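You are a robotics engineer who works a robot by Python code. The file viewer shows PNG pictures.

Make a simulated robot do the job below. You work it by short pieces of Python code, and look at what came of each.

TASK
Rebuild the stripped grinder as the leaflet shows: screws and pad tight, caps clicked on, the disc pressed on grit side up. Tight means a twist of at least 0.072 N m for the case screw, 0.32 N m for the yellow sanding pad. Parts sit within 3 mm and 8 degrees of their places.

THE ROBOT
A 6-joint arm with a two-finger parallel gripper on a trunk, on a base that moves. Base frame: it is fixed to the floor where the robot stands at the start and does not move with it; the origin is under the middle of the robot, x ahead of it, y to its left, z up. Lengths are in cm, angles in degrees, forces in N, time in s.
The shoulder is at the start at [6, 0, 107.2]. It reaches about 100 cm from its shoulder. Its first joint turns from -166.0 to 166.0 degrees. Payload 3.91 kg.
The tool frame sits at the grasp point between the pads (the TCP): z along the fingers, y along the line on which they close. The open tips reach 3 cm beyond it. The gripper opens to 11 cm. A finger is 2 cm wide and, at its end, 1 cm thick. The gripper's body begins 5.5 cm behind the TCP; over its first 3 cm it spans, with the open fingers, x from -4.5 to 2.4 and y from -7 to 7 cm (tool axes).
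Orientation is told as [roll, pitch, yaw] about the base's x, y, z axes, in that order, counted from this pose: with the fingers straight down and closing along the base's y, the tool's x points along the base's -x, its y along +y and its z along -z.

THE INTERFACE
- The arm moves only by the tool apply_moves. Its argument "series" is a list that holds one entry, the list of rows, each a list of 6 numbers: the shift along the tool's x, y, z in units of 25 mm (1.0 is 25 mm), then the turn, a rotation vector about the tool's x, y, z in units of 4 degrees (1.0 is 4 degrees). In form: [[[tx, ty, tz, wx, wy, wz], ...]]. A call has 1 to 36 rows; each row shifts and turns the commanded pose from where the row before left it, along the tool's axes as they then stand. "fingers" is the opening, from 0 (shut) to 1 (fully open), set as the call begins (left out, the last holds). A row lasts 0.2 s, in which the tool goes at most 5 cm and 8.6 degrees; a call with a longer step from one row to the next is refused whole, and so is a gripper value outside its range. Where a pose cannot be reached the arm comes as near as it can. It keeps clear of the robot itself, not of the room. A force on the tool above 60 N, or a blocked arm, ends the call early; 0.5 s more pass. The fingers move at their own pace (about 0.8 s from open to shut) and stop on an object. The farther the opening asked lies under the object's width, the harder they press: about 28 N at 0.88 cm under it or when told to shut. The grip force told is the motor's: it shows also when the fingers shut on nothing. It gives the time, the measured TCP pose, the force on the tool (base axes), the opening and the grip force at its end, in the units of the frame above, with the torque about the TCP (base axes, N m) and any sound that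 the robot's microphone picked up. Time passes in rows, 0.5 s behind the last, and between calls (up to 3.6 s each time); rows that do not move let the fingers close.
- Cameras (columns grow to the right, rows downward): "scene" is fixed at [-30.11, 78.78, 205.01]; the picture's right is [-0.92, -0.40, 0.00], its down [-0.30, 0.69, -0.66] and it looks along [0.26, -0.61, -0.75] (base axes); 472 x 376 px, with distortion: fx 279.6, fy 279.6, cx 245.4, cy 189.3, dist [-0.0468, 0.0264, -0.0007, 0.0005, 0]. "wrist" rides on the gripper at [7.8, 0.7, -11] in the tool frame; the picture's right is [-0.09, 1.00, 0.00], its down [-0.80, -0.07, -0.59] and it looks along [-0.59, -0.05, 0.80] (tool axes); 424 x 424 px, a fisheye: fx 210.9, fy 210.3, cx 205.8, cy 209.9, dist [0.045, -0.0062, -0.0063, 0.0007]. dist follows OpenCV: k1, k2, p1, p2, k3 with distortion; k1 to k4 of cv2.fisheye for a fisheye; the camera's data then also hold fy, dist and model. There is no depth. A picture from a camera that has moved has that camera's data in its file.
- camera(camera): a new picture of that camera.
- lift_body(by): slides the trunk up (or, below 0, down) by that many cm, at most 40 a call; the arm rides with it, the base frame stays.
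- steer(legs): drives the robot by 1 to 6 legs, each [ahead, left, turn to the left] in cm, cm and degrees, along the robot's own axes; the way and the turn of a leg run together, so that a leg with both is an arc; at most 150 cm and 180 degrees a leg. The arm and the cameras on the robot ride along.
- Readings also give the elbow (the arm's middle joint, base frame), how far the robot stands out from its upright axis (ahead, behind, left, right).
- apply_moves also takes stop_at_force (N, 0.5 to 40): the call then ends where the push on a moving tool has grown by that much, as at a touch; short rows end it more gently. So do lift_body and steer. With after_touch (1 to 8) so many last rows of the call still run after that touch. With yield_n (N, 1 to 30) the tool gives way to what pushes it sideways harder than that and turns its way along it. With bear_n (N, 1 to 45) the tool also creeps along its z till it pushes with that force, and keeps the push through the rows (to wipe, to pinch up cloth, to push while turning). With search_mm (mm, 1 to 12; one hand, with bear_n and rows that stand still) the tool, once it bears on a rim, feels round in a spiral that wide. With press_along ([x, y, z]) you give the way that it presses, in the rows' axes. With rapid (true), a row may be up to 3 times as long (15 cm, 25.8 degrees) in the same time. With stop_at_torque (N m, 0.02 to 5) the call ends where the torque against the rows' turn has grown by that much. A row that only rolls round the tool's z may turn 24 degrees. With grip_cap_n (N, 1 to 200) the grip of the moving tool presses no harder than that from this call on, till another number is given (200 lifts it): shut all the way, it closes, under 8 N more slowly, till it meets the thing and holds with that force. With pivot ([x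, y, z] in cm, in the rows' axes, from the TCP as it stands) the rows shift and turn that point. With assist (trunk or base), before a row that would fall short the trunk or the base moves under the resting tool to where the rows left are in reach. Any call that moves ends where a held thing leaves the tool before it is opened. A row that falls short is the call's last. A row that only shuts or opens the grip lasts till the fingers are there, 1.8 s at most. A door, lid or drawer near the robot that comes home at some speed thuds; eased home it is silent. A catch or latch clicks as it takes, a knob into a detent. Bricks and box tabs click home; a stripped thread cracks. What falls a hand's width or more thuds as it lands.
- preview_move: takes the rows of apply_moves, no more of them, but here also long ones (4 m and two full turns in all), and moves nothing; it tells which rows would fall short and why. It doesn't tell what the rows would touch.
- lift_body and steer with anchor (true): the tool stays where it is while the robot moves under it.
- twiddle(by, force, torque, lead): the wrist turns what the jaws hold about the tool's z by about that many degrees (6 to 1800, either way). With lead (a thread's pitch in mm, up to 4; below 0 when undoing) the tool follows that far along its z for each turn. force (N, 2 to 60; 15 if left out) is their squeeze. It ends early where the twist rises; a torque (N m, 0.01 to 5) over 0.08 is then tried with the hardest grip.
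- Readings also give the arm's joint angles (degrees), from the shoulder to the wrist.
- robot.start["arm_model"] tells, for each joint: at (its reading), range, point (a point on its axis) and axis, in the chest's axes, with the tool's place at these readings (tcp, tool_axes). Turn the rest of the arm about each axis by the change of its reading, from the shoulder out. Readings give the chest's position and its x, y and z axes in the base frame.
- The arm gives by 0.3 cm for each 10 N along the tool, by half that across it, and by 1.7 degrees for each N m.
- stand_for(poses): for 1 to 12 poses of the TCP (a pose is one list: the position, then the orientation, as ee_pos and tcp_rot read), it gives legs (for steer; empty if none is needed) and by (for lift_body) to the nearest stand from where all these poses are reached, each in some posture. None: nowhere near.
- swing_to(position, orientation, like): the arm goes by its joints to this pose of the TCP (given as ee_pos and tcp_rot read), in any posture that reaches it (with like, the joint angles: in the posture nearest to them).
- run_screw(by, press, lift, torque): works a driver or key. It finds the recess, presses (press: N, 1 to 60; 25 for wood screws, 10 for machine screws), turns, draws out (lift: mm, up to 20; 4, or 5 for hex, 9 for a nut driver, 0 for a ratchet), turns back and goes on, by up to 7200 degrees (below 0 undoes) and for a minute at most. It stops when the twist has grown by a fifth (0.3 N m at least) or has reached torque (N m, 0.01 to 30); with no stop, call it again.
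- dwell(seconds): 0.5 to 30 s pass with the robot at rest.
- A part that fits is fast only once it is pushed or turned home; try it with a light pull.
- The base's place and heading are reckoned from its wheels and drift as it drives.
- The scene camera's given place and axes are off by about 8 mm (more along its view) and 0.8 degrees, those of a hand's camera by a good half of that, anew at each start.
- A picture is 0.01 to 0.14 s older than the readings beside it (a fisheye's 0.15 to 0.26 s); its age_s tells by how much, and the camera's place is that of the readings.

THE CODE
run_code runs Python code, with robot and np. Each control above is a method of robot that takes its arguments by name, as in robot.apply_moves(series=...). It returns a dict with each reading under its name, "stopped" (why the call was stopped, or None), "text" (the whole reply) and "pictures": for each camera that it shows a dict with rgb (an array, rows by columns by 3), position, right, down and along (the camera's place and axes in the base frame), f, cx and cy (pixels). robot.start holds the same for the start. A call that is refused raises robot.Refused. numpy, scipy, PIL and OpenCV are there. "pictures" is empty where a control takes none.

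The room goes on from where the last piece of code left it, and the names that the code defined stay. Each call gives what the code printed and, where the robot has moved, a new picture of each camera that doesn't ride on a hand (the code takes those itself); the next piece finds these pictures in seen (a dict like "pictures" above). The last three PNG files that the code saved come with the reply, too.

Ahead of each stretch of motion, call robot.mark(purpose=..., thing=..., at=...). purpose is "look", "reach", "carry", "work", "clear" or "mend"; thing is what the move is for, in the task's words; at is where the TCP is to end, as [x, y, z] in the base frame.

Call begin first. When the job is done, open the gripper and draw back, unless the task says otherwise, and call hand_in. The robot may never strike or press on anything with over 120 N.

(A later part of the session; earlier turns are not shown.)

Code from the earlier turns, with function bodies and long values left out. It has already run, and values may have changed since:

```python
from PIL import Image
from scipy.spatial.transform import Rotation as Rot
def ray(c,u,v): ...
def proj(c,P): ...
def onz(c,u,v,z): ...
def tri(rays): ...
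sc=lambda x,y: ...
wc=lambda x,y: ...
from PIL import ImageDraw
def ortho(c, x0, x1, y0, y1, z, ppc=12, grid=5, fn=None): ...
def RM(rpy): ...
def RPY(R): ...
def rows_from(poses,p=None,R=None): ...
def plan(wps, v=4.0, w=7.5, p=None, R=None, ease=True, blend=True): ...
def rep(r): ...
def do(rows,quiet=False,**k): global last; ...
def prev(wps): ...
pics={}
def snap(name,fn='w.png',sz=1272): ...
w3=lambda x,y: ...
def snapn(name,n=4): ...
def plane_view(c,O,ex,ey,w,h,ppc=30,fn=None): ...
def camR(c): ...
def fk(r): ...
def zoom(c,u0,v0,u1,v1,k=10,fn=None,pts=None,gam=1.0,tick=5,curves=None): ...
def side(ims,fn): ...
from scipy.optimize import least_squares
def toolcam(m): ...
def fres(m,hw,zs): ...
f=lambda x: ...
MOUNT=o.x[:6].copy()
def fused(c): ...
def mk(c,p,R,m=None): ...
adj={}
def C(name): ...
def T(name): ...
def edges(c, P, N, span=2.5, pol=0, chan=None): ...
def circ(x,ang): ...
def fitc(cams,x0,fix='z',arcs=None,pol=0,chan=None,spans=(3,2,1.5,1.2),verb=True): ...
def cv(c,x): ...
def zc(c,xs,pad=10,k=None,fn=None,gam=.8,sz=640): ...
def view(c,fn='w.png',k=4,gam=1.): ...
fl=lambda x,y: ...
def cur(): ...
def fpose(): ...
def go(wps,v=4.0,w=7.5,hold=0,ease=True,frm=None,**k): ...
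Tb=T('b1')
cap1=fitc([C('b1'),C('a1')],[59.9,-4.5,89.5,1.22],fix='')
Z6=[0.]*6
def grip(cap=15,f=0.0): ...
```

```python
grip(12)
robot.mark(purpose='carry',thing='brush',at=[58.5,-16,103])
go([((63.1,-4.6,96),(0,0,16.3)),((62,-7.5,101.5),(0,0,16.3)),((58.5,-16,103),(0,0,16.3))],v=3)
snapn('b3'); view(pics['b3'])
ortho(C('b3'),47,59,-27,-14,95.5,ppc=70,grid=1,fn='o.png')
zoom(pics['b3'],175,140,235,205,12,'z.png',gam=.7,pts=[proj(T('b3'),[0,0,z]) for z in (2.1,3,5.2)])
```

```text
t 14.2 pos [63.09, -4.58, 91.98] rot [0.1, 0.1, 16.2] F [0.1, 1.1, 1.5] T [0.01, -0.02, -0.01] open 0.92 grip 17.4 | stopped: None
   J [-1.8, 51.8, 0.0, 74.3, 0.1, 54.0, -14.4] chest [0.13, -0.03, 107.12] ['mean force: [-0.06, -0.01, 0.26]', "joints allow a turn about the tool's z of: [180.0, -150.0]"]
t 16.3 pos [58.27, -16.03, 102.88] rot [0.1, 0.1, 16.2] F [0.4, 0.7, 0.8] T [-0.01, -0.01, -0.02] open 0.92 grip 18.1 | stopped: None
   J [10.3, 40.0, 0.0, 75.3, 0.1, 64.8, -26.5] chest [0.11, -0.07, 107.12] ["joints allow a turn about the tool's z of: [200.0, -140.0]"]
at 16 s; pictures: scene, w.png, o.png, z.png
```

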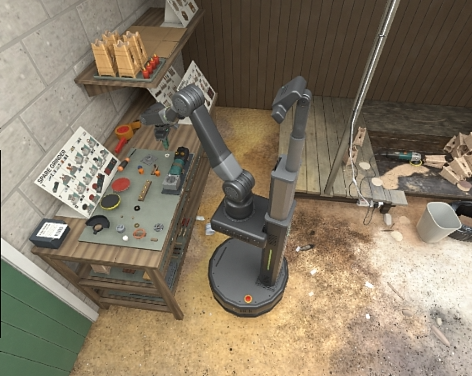

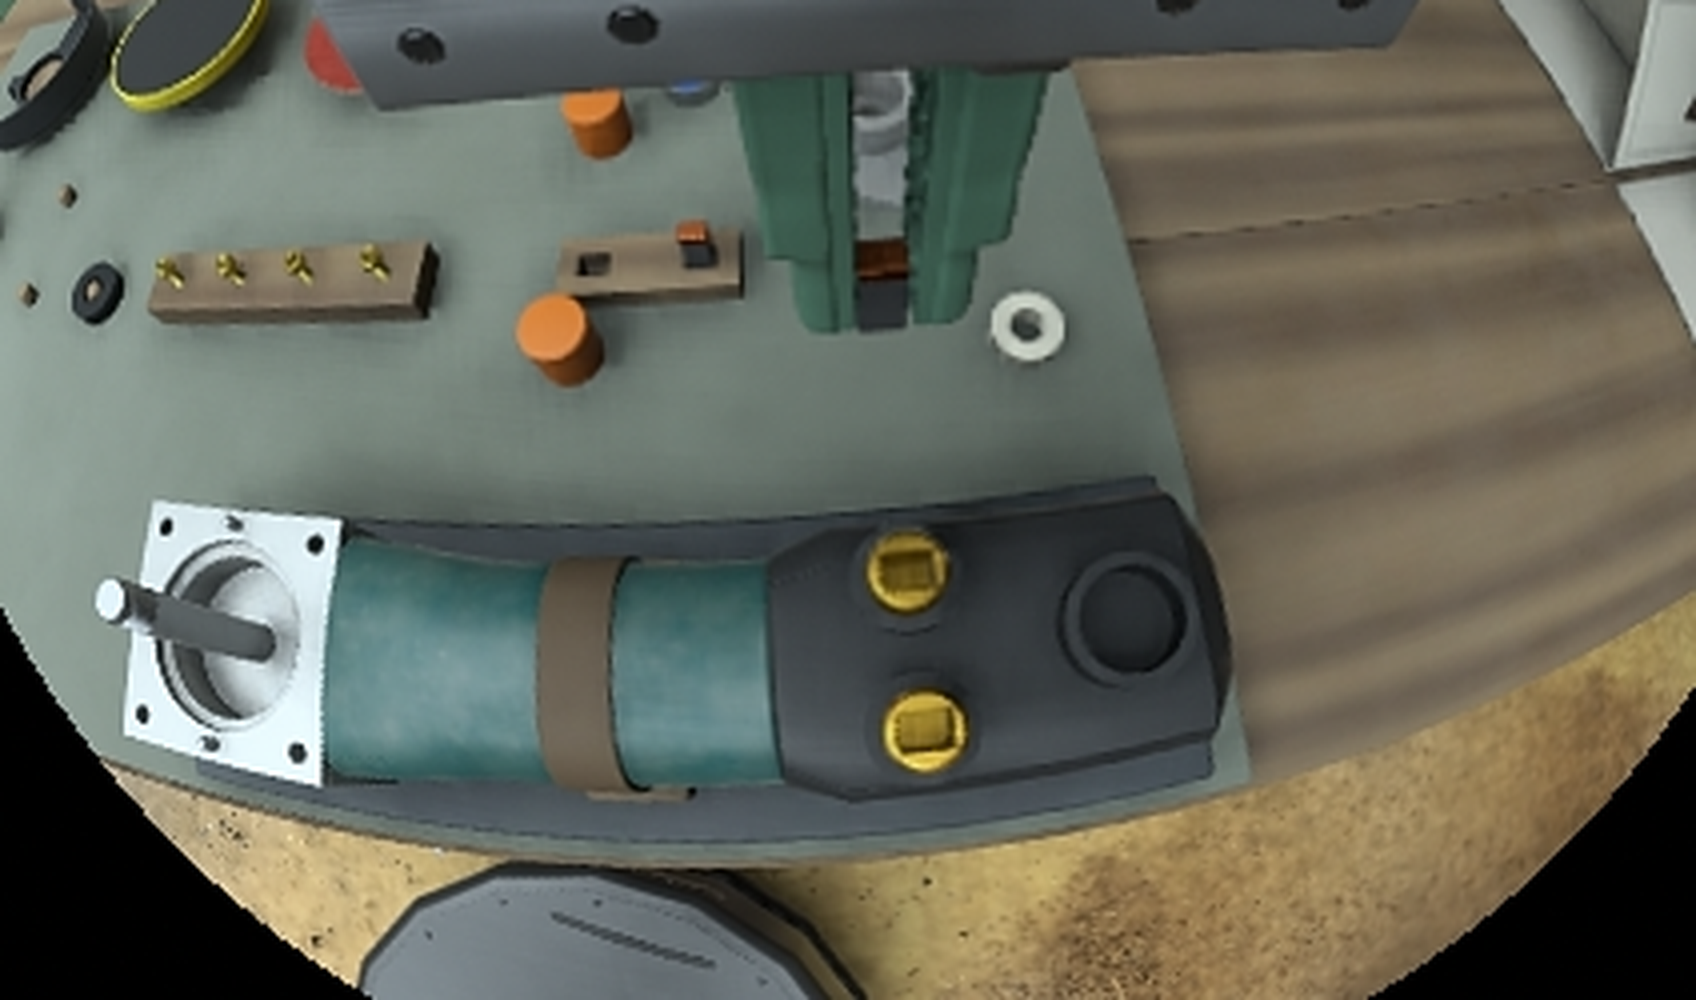

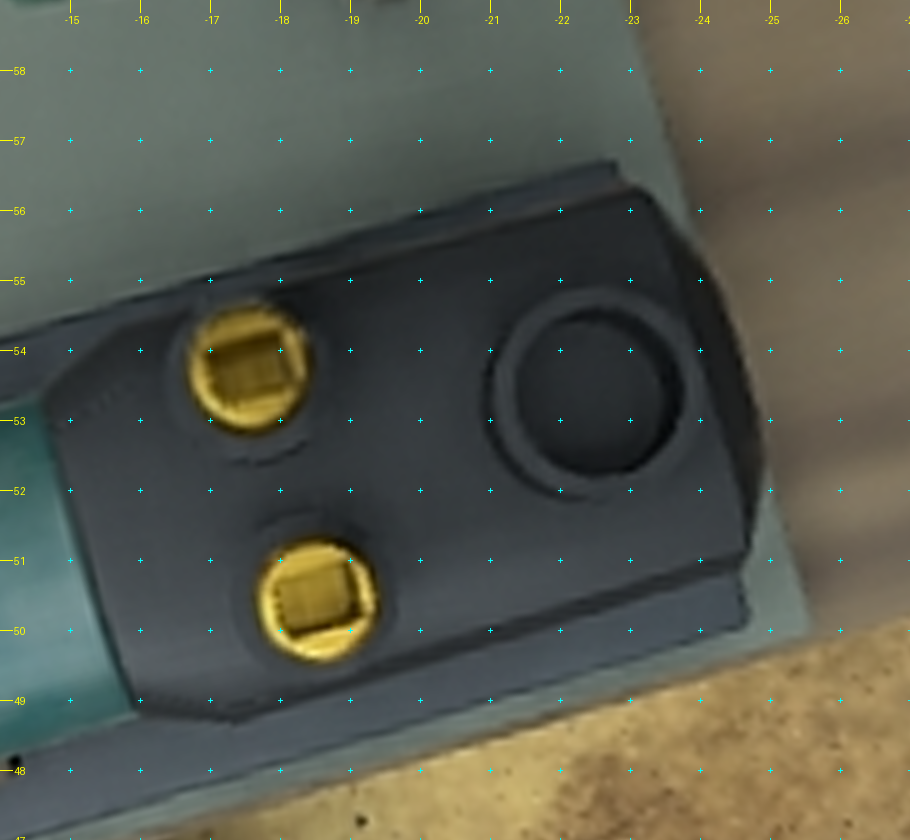

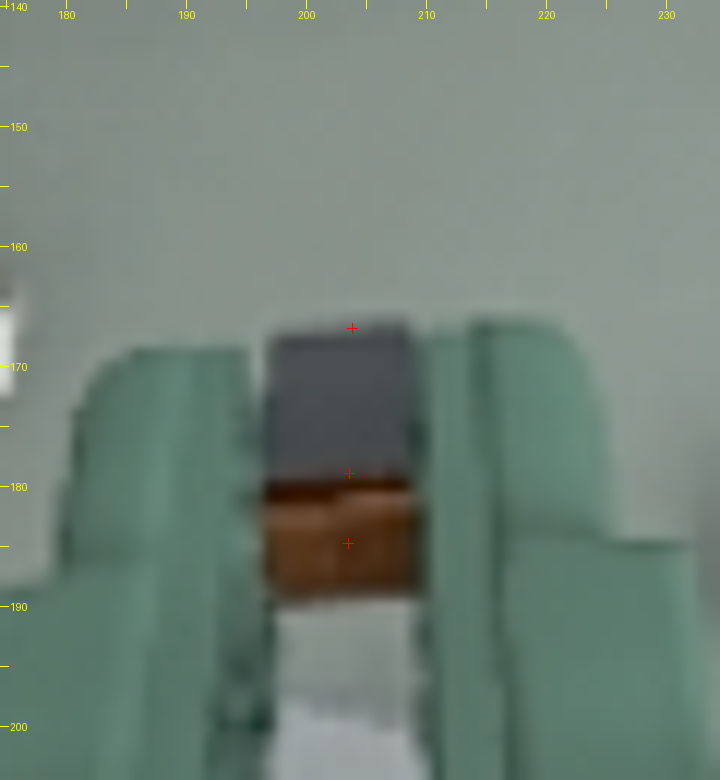

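```python
def onx(c,u,v,x):
    o,d=ray(c,u,v); return o+d*(x-o[0])/d[0]
Tb=T('b3')
print('top near edge',onz(Tb,203,180.9,2.1),'far',onz(Tb,203,189.5,2.1),'bottom',onx(Tb,203,166.7,.28))
YEL=[1,1,-1.5]
h1=fitc(C('b3'),[53.75,-17.55,95.6,.85],chan=YEL,pol=-1); h2=fitc(C('b3'),[50.45,-18.5,95.6,.85],chan=YEL,pol=-1)
robot.mark(purpose='carry',thing='brush',at=[h1[0],h1[1],101.3])
go([((h1[0],h1[1],101.3),(0,0,16.3))],v=2.5)
snapn('b4'); print(C('b4')['pose'][0])
zoom(pics['b4'],170,90,245,205,9,'z.png',gam=.7,curves=[cv(C('b4'),h1),cv(C('b4'),h2)])
```

```text
top near edge [ 0.33 -0.01  2.1 ] far [-0.4  -0.08  2.1 ] bottom [ 0.28 -0.04  4.65]
circle [53.725, -17.549, 95.6, 0.823] med res px 0.10
circle [50.411, -18.527, 95.6, 0.813] med res px 0.09
t 18.2 pos [53.81, -17.51, 101.28] rot [0.1, 0.2, 16.2] F [0.7, -0.5, -0.8] T [0.0, 0.0, 0.02] open 0.92 grip 17.9 | stopped: None
   J [12.7, 37.1, 0.0, 83.4, 0.0, 59.6, -28.9] chest [0.09, -0.08, 107.12] ["joints allow a turn about the tool's z of: [200.0, -140.0]"]
[ 53.88 -17.51 101.26]
at 18 s; pictures: scene, z.png
```

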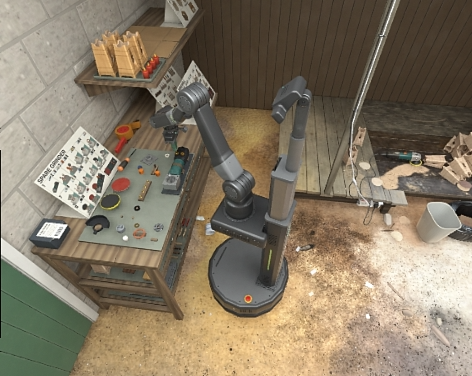

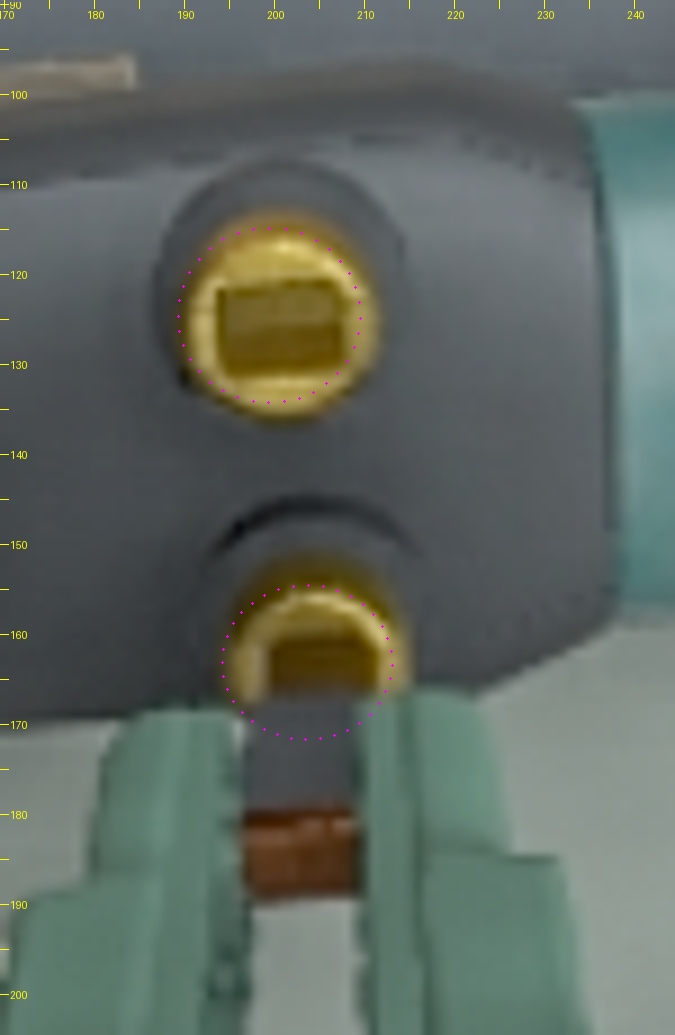

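```python
LM={}; OBS={}
GR=[1,1,1]
def addlm(n,x,**k): LM[n]=dict(x=np.array(x,float),k=k)
addlm('H1',[50.42,-2.03,93.23,.22],pol=1);addlm('H2',[48.78,3.5,93.23,.22],pol=1)
addlm('H3',[44.85,-3.65,93.23,.22],pol=1);addlm('H4',[43.2,1.9,93.23,.22],pol=1)
addlm('cap1',cap1,pol=-1,chan=GR)
addlm('cv1',[69.08,-15.45,87.5,.22],pol=1);addlm('cv2',[69.95,-9.81,87.5,.22],pol=1);addlm('cv3',[75.69,-10.64,87.5,.22],pol=1);addlm('cv4',[74.85,-16.3,87.5,.22],pol=1)
print('cap2',tri([ray(C('a2'),423-(986.5/4-.5),259-(790.5/4-.5)),ray(C('b3'),*fl(594,98))]))
print('spacer',tri([ray(C('a1'),*w3(101,506)),ray(C('b3'),*fl(1027,325)),ray(C('b1'),*fl(1420,412))]))
print('flange',tri([ray(C('a1'),*w3(749,466)),ray(C('b3'),*fl(95,292)),ray(C('b1'),*fl(66,378))]))
print('bearing',tri([ray(C('a2'),423-(1095.5/4-.5),259-(690.5/4-.5)),ray(C('b1'),*fl(925,78))]))
for a,b,c_ in [((424,513),(491,357),(372,259)),((491,504),(364,360),(297,263)),((560,497),(256,358),(228,265)),((629,491),(162,357),(166,267))]:
    print('screw',tri([ray(C('a1'),*w3(*a)),ray(C('b1'),*fl(*b)),ray(C('b3'),*fl(*c_))]))
view(pics['b4']); view(pics['b2'],'w2.png')
```

```text
cap2 (array([69.85, -2.13, 89.04]), [0.04, 0.04])
spacer (array([ 63.94, -20.21,  87.85]), [0.13, 0.06, 0.17])
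flange (array([55.66, 20.15, 87.69]), [0.03, 0.08, 0.1])
bearing (array([73.28, -4.94, 87.49]), [0.08, 0.08])
screw (array([60.6 ,  3.48, 89.65]), [0.05, 0.13, 0.13])
screw (array([59.62,  7.01, 89.47]), [0.02, 0.13, 0.12])
screw (array([58.66, 10.52, 89.41]), [0.02, 0.11, 0.09])
screw (array([57.61, 13.93, 89.49]), [0.01, 0.09, 0.09])
at 18 s; pictures: w.png, w2.png
```

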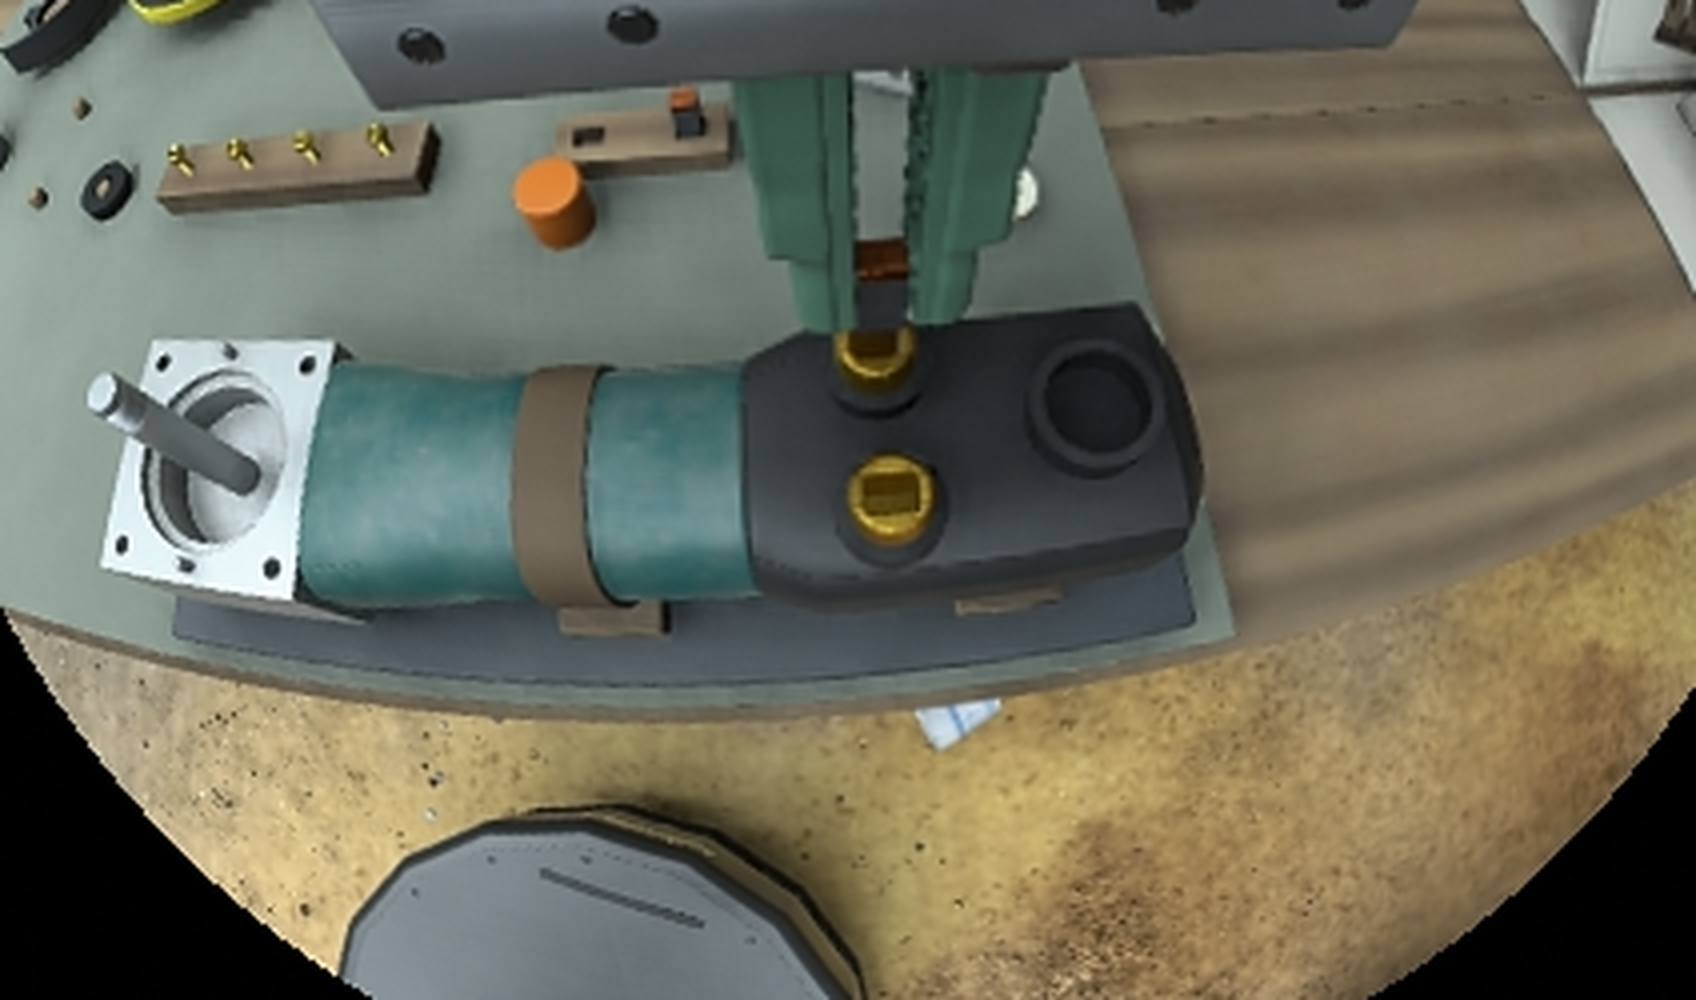

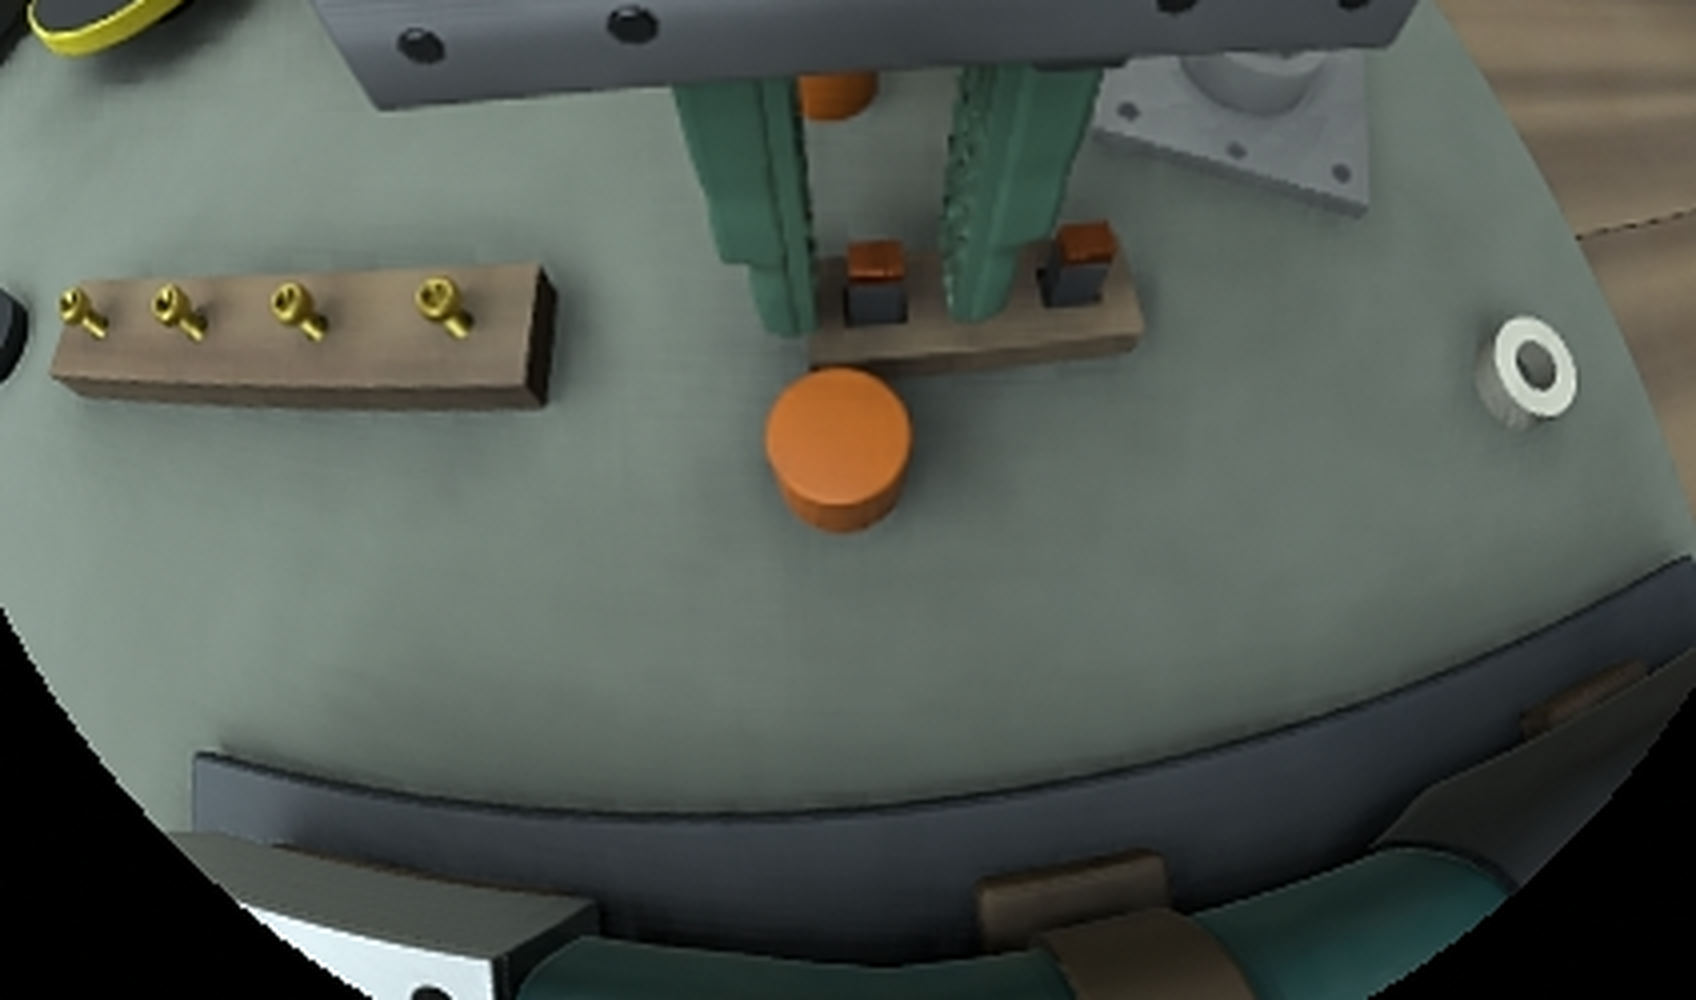

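```python
addlm('cap2',[69.85,-2.13,89.3,1.2],pol=-1,chan=GR)
addlm('spacer',[63.94,-20.21,87.85,1.22],pol=-1,chan=GR)
addlm('bear',[73.28,-4.94,87.5,.95],pol=-1,chan=[-1,0,1])
addlm('seat',[53.4,-22.5,95.0,1.25],pol=1,chan=GR)
addlm('sp',[46.8,-0.1,99.5,.45],pol=-1,chan=GR)
def obs(pic,names,show=True,spans=(3,2,1.5,1.2)):
    c=C(pic); ims=[]
    for n in names:
        L=LM[n]; sp=spans if L['x'][3]>.4 else (2,1.5,1.2,1.2)
        x=fitc(c,L['x'],fix='zr',verb=False,spans=sp,**L['k']); x=fitc(c,x,fix='z',verb=False,spans=(1.2,1.2),**L['k'])
        OBS.setdefault(pic,{})[n]=(proj(c,x[:3]),.25)
        im=zc(c,[x],pad=4,sz=150).resize((150,150)); ImageDraw.Draw(im).text((30,138),'%s %s r%.2f'%(pic,n,x[3]),fill=(0,255,255)); ims.append(im)
    return ims
def sheet(ims,fn='sh.png',n=10):
    o=Image.new('RGB',(150*min(n,len(ims)),150*((len(ims)-1)//n+1)))
    for i,m in enumerate(ims): o.paste(m,(150*(i%n),150*(i//n)))
    o.save(fn)
def pt(n,pic,uv,sg=.5):
    OBS.setdefault(pic,{})[n]=(np.array(uv,float),sg)
    if n not in LM:
        rs=[ray(C(p),*OBS[p][n][0]) for p in OBS if n in OBS[p]]
        if len(rs)>1: addlm(n,[*tri(rs)[0],0])
print(tri([ray(C('b3'),*fl(111,601)),ray(C('b4'),*fl(101,395)),ray(C('a1'),*w3(283,252))]))
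ims=obs('a1',['H1','H2','H3','H4','cap1','cv1','cv2','cv3','spacer'])+obs('a2',['cv1','cv2','cv3','cv4','cap2','bear'])+obs('b1',['H1','H2','cap1','cv1','cv4','spacer'])+obs('b2',['cap1','cv1','cv2','spacer'])+obs('b3',['H1','H2','H3','H4','cap1','spacer','seat'])+obs('b4',['H1','H2','H3','H4','cap1','seat'])
sheet(ims)
side([zoom(pics['b3'],180,55,215,120,12),zoom(pics['b4'],185,110,220,175,12)],'z.png')
```

```text
(array([46.79, -0.27, 97.84]), [0.01, 0.05, 0.06])
at 18 s; pictures: sh.png, z.png
```

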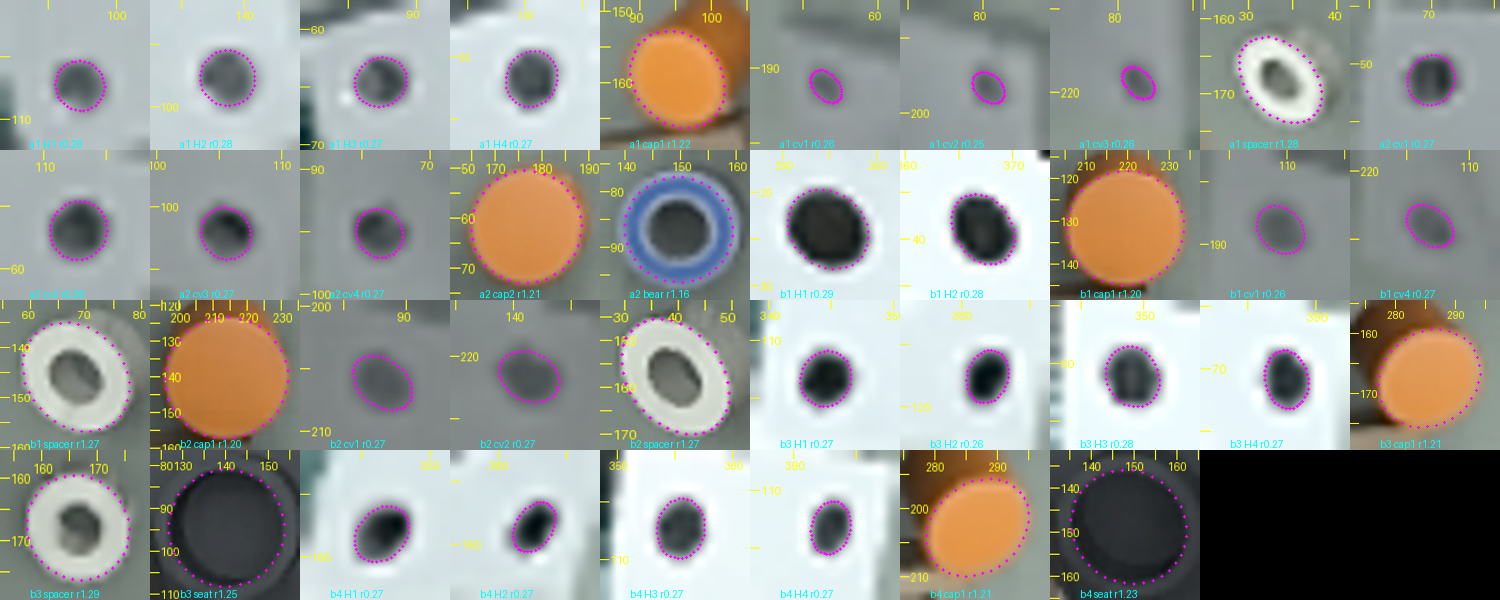

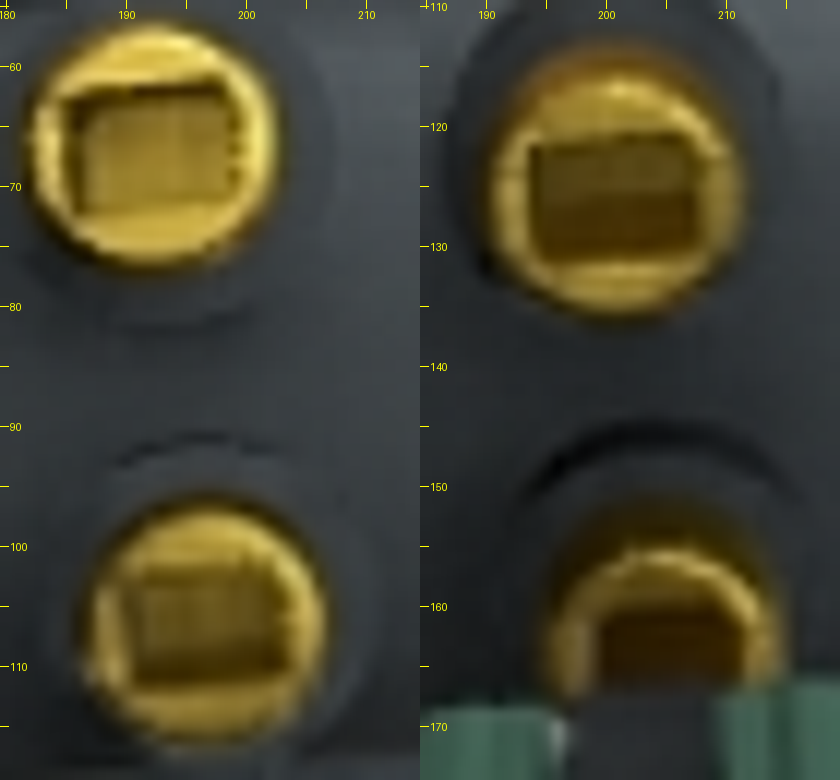

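```python
pt('h2','b3',(192.1,66.6),.3);pt('h2','b4',(200.6,125.8),.3)
pt('h1','b3',(196.5,106.2),.3);pt('h1','b4',(205.4,164.0),.4);pt('h1','a1',(3.8,133.8),.8)
for p,q in [('b3',(111,601)),('b4',(101,395))]: pt('spt',p,fl(*q),.6)
pt('spt','a1',w3(283,252),.6)
for p,q in [('b1',(290,737)),('b2',(197,755))]: pt('plA',p,fl(*q),.6)
pt('plA','a1',w3(509,311),.6)
for p,q in [('b1',(1562,585)),('b2',(1688,557)),('b3',(1153,478))]: pt('plB',p,fl(*q),.6)
pt('plB','a1',w3(44,434),.8)
for p,q in [('b3',(1250,781)),('b4',(1234,636))]: pt('matC',p,fl(*q),.6)
pt('matA','a1',w3(1118,133),.6);pt('matA','w0',wc(564,500),.6)
from scipy.sparse import lil_matrix
def BA(verb=True,sp=.075,sr=.08):
    global MOUNT
    ps=[p for p in OBS if len(OBS[p])>0]; ls=[n for n in LM if sum(n in OBS[p] for p in ps)>1]
    F={p:fused(pics[p]) for p in ps}
    def unpack(x):
        m=x[:6];e=x[6:11];d=x[11:11+6*len(ps)].reshape(-1,6);L=x[11+6*len(ps):].reshape(-1,3); return m,e,d,L
    def pose(p,dd): return F[p][0]+dd[:3],Rot.from_rotvec(np.radians(dd[3:])).as_matrix()@F[p][1]
    idx={p:[n for n in OBS[p] if n in ls] for p in ps}
    def res(x):
        m,e,d,L=unpack(x); r=[fres(m,e[0],e[1:]),m[:3]/.3,m[3:]/.3,[(e[0]-1)/.05]]
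        t=toolcam(m)
        for i,p in enumerate(ps):
            r+= [d[i,:3]/sp,d[i,3:]/sr]
            if not idx[p]: continue
            q,R=pose(p,d[i])
            P=(np.array([L[ls.index(n)] for n in idx[p]])-q)@R
            r.append(((proj(t,P)-np.array([OBS[p][n][0] for n in idx[p]]))/np.array([OBS[p][n][1] for n in idx[p]])[:,None]).ravel())
        return np.concatenate(r)
    d0=[]
    for p in ps:
        if p in adj: d0+= [*(adj[p][0]-F[p][0]),*Rot.from_matrix(adj[p][1]@F[p][1].T).as_rotvec(degrees=True)]
        else: d0+=[0]*6
    x0=np.r_[MOUNT,1,-1.8,-3.9,-1.8,-3.9,d0,np.concatenate([LM[n]['x'][:3] for n in ls])]
    o=least_squares(res,x0,loss='soft_l1',f_scale=2,max_nfev=15)
    m,e,d,L=unpack(o.x); MOUNT=m.copy()
    for i,p in enumerate(ps): adj[p]=pose(p,d[i])
    for n,l in zip(ls,L): LM[n]['x'][:3]=l
    print('mount',m,'rms',np.sqrt(np.mean(o.fun**2)).round(2))
    if verb:
        for i,p in enumerate(ps): print(p,d[i],{n:round(float(np.linalg.norm(proj(C(p),LM[n]['x'][:3])-OBS[p][n][0])),1) for n in idx[p] if np.linalg.norm(proj(C(p),LM[n]['x'][:3])-OBS[p][n][0])>.6})
        for n in ls: print(n,LM[n]['x'],end='; ')
        print()
BA()
def intool(pic,P):
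    p,R=C(pic)['pose']; return R.T@(np.array(P)[:3]-p)
print(intool('b4',LM['h1']['x']),C('b4')['pose'][0],RPY(C('b4')['pose'][1]))
Tb=T('b4');print('top near edge',onz(Tb,203,180.9,2.1),'far',onz(Tb,203,189.5,2.1),'bottom',onx(Tb,203,166.7,.33))
print('brush top',tri([ray(C('b1'),211.7,166.7),ray(C('a1'),95.3,177.4),ray(C('b2'),204.4,184.8)]),C('b2')['pose'][0])
```

```text
mount [-0.17  0.12 -0.33 -0.09 -0.12  0.07] rms 0.33
a1 [ 0.    0.1  -0.02  0.05  0.01  0.02] {}
a2 [-0.08 -0.01  0.   -0.01  0.02 -0.02] {}
b1 [-0.03 -0.06  0.03 -0.01 -0.01  0.01] {}
b2 [ 0.06  0.01  0.01 -0.01 -0.01  0.02] {}
b3 [ 0.04  0.05 -0.05 -0.   -0.02 -0.03] {}
b4 [ 0.01 -0.06  0.02  0.    0.02 -0.02] {}
w0 [-0. -0. -0. -0.  0. -0.] {}
H1 [50.39 -2.   93.11  0.22]; H2 [48.73  3.55 93.16  0.22]; H3 [44.83 -3.64 93.15  0.22]; H4 [43.19  1.93 93.18  0.22]; cap1 [59.92 -4.54 89.23  1.2 ]; cv1 [ 69.03 -15.52  87.31   0.22]; cv2 [69.88 -9.77 87.33  0.22]; cv3 [ 75.65 -10.64  87.3    0.22]; cv4 [ 74.81 -16.4   87.27   0.22]; spacer [ 63.95 -20.23  87.71   1.22]; seat [ 53.48 -22.63  95.     1.25]; h2 [ 50.45 -18.48  95.77   0.  ]; h1 [ 53.66 -17.5   95.89   0.  ]; spt [46.8  -0.17 97.78  0.  ]; plA [49.87  6.61 87.48  0.  ]; plB [ 59.21 -25.04  87.38   0.  ]; matC [ 49.58 -29.34  86.76   0.  ]; matA [30.23 35.82 86.85  0.  ]; 
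[0.18 0.11 5.39] [ 53.89 -17.57 101.28] [ 0.14  0.23 16.13]
top near edge [ 0.33 -0.01  2.1 ] far [-0.4  -0.08  2.1 ] bottom [ 0.33 -0.03  4.55]
brush top (array([63.14, -4.58, 89.69]), [0.03, 0.1, 0.07]) [63.17 -4.64 91.89]
at 18 s; pictures: none, as the robot has not moved
```

```python
def trow(x=0,y=0,z=0,wx=0,wy=0,wz=0): return [x/2.5,y/2.5,z/2.5,wx/4,wy/4,wz/4]
robot.mark(purpose='carry',thing='brush',at=[53.66,-17.5,99])
r=do([trow(.2,.16,.3),trow(0,0,.2)]+[trow(0,0,.2)]*9,stop_at_force=4)
snapn('b5'); zoom(pics['b5'],170,120,245,205,9,'z.png',gam=.7)
```

```text
t 20.9 pos [53.55, -17.38, 99.53] rot [-0.1, -0.1, 16.5] F [1.7, -1.0, -0.1] T [-0.01, -0.06, 0.01] open 0.92 grip 17.3 | stopped: stopped in row 11: the force on the tool changed by as much as was asked; the commanded pose now lies on the row's line, as far along as the tool got
   J [12.8, 38.2, 0.0, 85.0, -0.1, 56.5, -29.3] chest [0.11, -0.03, 107.25] ["joints allow a turn about the tool's z of: [200.0, -140.0]", "stopped in row 11: the force on the tool changed by as much as was asked; the commanded pose now lies on the row's line, as far along as the tool got"]
at 21 s; pictures: scene, z.png
```

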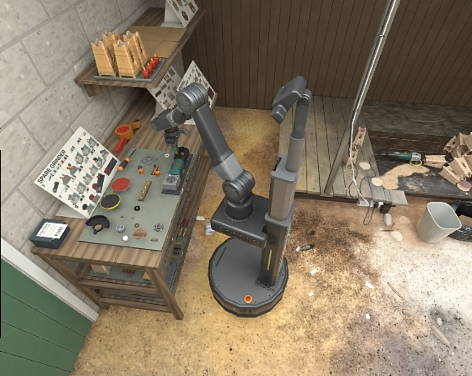

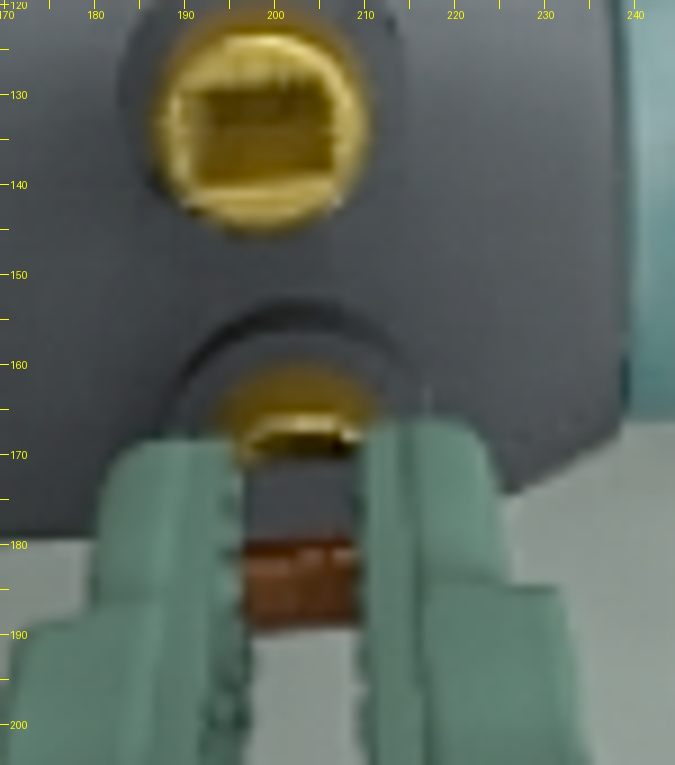

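```python
robot.mark(purpose='clear',thing='brush',at=[53.6,-17.5,102])
do([Z6],fingers=.22)
b2p=tri([ray(C('b1'),168.4,171),ray(C('a1'),77,180.5),ray(C('a2'),120.8,7.8),ray(C('b2'),*fl(1085,240))])[0]; print(b2p)
robot.mark(purpose='reach',thing='brush',at=[64.3,-8.5,94.3])
go([((53.6,-17.45,102),(0,0,16.3)),((59,-13.5,102),(0,0,16.3)),((b2p[0],b2p[1],97),(0,0,16.3)),((b2p[0],b2p[1],94.2),(0,0,16.3))],v=3.5)
snapn('b6'); view(pics['b6'])
zoom(pics['b6'],160,130,245,215,10,'z.png',gam=.7,pts=[proj(C('b6'),b2p)])
```

```text
t 21.6 pos [53.53, -17.32, 99.66] rot [-0.1, 0.0, 16.5] F [0.4, -0.4, -0.2] T [0.0, -0.01, 0.0] open 2.44 grip 0.1 | stopped: None
   J [12.6, 38.2, 0.0, 85.0, -0.1, 56.6, -29.1] chest [0.1, -0.02, 107.25] ['mean force: [-0.18, -1.34, -0.14]', "joints allow a turn about the tool's z of: [200.0, -140.0]"]
[64.31 -8.45 89.66]
t 23.6 pos [64.35, -8.33, 94.07] rot [-0.1, 0.0, 16.5] F [0.4, -0.9, -0.3] T [0.0, -0.04, -0.02] open 2.44 grip 0.1 | stopped: None
   J [1.8, 51.4, 0.0, 70.6, -0.1, 57.9, -18.2] chest [0.16, 0.01, 107.25] ["joints allow a turn about the tool's z of: [190.0, -150.0]"]
at 24 s; pictures: scene, w.png, z.png
```

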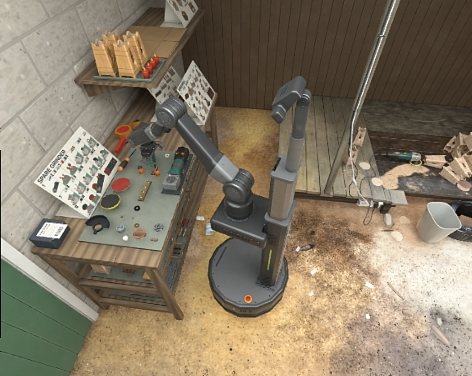

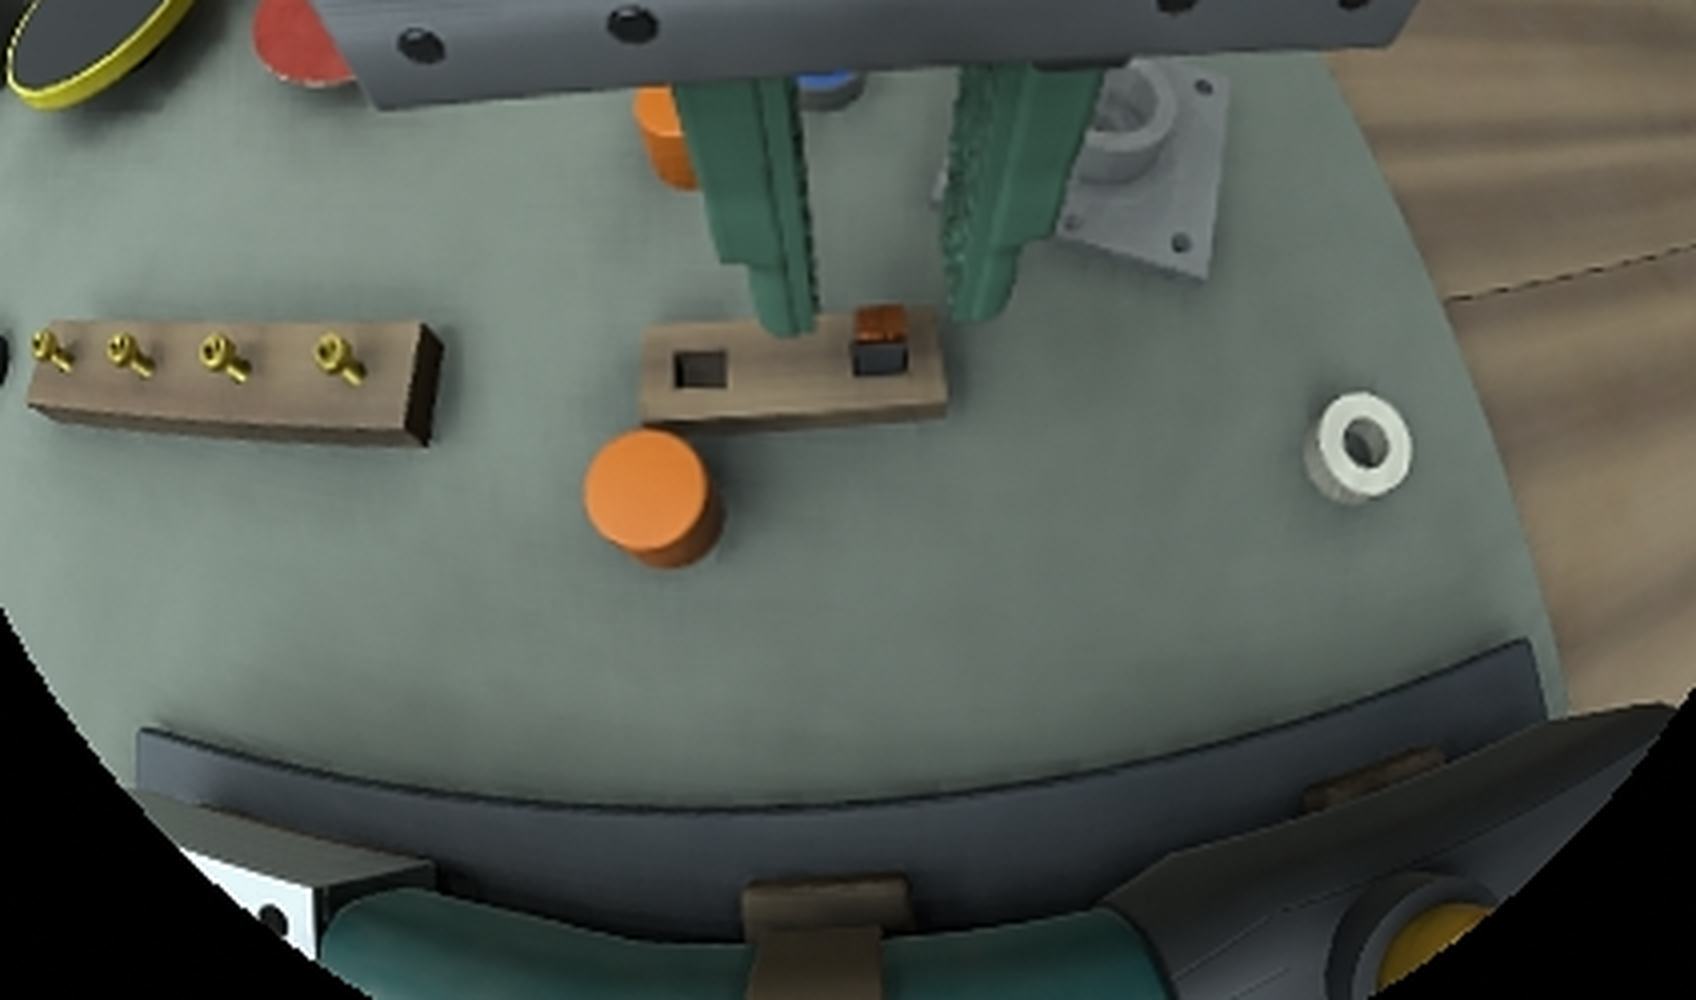

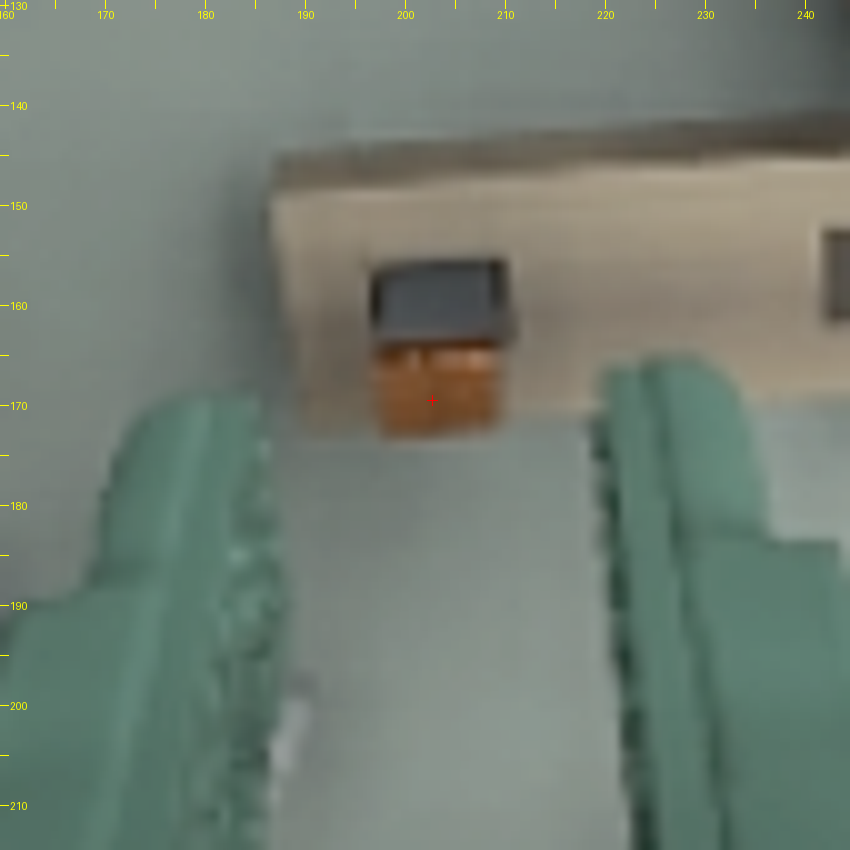

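```python
def loc(pic,names,doBA=True,fn='sh.png'):
    ims=obs(pic,names); sheet(ims,fn)
    if doBA: BA(verb=False)
    c=C(pic); print(pic,'pose',c['pose'][0],RPY(c['pose'][1]),{n:round(float(np.linalg.norm(proj(c,LM[n]['x'][:3])-OBS[pic][n][0])),1) for n in OBS[pic]})
    return c['pose']
P=loc('b6',['cap1','spacer','cv1','cv4','H1'])
q=onz(C('b6'),203.2,168.9,89.68); print(q,intool('b6',q))
robot.mark(purpose='reach',thing='brush',at=[q[0],q[1],91.88])
go([((q[0],q[1],91.88),(0,0,16.3))],v=1.5,frm=P)
grip(12)
h2=LM['h2']['x']
robot.mark(purpose='carry',thing='brush',at=[h2[0],h2[1],101.3])
go([((q[0],q[1],96),(0,0,16.3)),((61,-11,103),(0,0,16.3)),((51.2,-18,103.6),(0,0,16.3)),((h2[0],h2[1],101.3),(0,0,16.3))],v=3.5)
snapn('b7'); view(pics['b7'])
zoom(pics['b7'],170,130,245,205,10,'z.png',gam=.7,pts=[proj(C('b7'),h2[:3])])
```

```text
mount [-0.18  0.11 -0.33 -0.11 -0.08  0.07] rms 0.35
b6 pose [64.43 -8.33 94.18] [-0.11 -0.   16.42] {'cap1': 0.1, 'spacer': 0.1, 'cv1': 0.1, 'cv4': 0.0, 'H1': 0.0}
[64.29 -8.42 89.68] [ 0.15 -0.03  4.5 ]
t 24.8 pos [64.24, -8.36, 91.8] rot [-0.1, 0.0, 15.9] F [0.3, 0.1, 0.3] T [0.0, 0.0, 0.01] open 2.44 grip 0.1 | stopped: None
   J [1.9, 53.2, 0.0, 71.3, -0.1, 55.3, -17.8] chest [0.15, 0.01, 107.25] ["joints allow a turn about the tool's z of: [190.0, -150.0]"]
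t 26.4 pos [64.26, -8.37, 91.85] rot [0.1, -0.2, 16.0] F [0.2, 0.7, 1.8] T [0.03, 0.0, -0.01] open 0.95 grip 16.6 | stopped: None
   J [2.0, 53.2, 0.0, 71.3, 0.2, 55.3, -18.1] chest [0.18, -0.06, 107.18] ['mean force: [-0.24, 0.24, 0.5]', "joints allow a turn about the tool's z of: [190.0, -150.0]"]
t 28.6 pos [50.57, -18.87, 101.57] rot [0.2, 0.1, 16.5] F [-0.5, 0.5, -0.6] T [0.02, 0.0, 0.03] open 0.95 grip 16.4 | stopped: None
   J [15.1, 34.2, 0.0, 88.1, 0.0, 57.9, -31.6] chest [0.14, -0.05, 107.18] ["joints allow a turn about the tool's z of: [200.0, -140.0]"]
at 29 s; pictures: scene, sh.png, w.png, z.png
```

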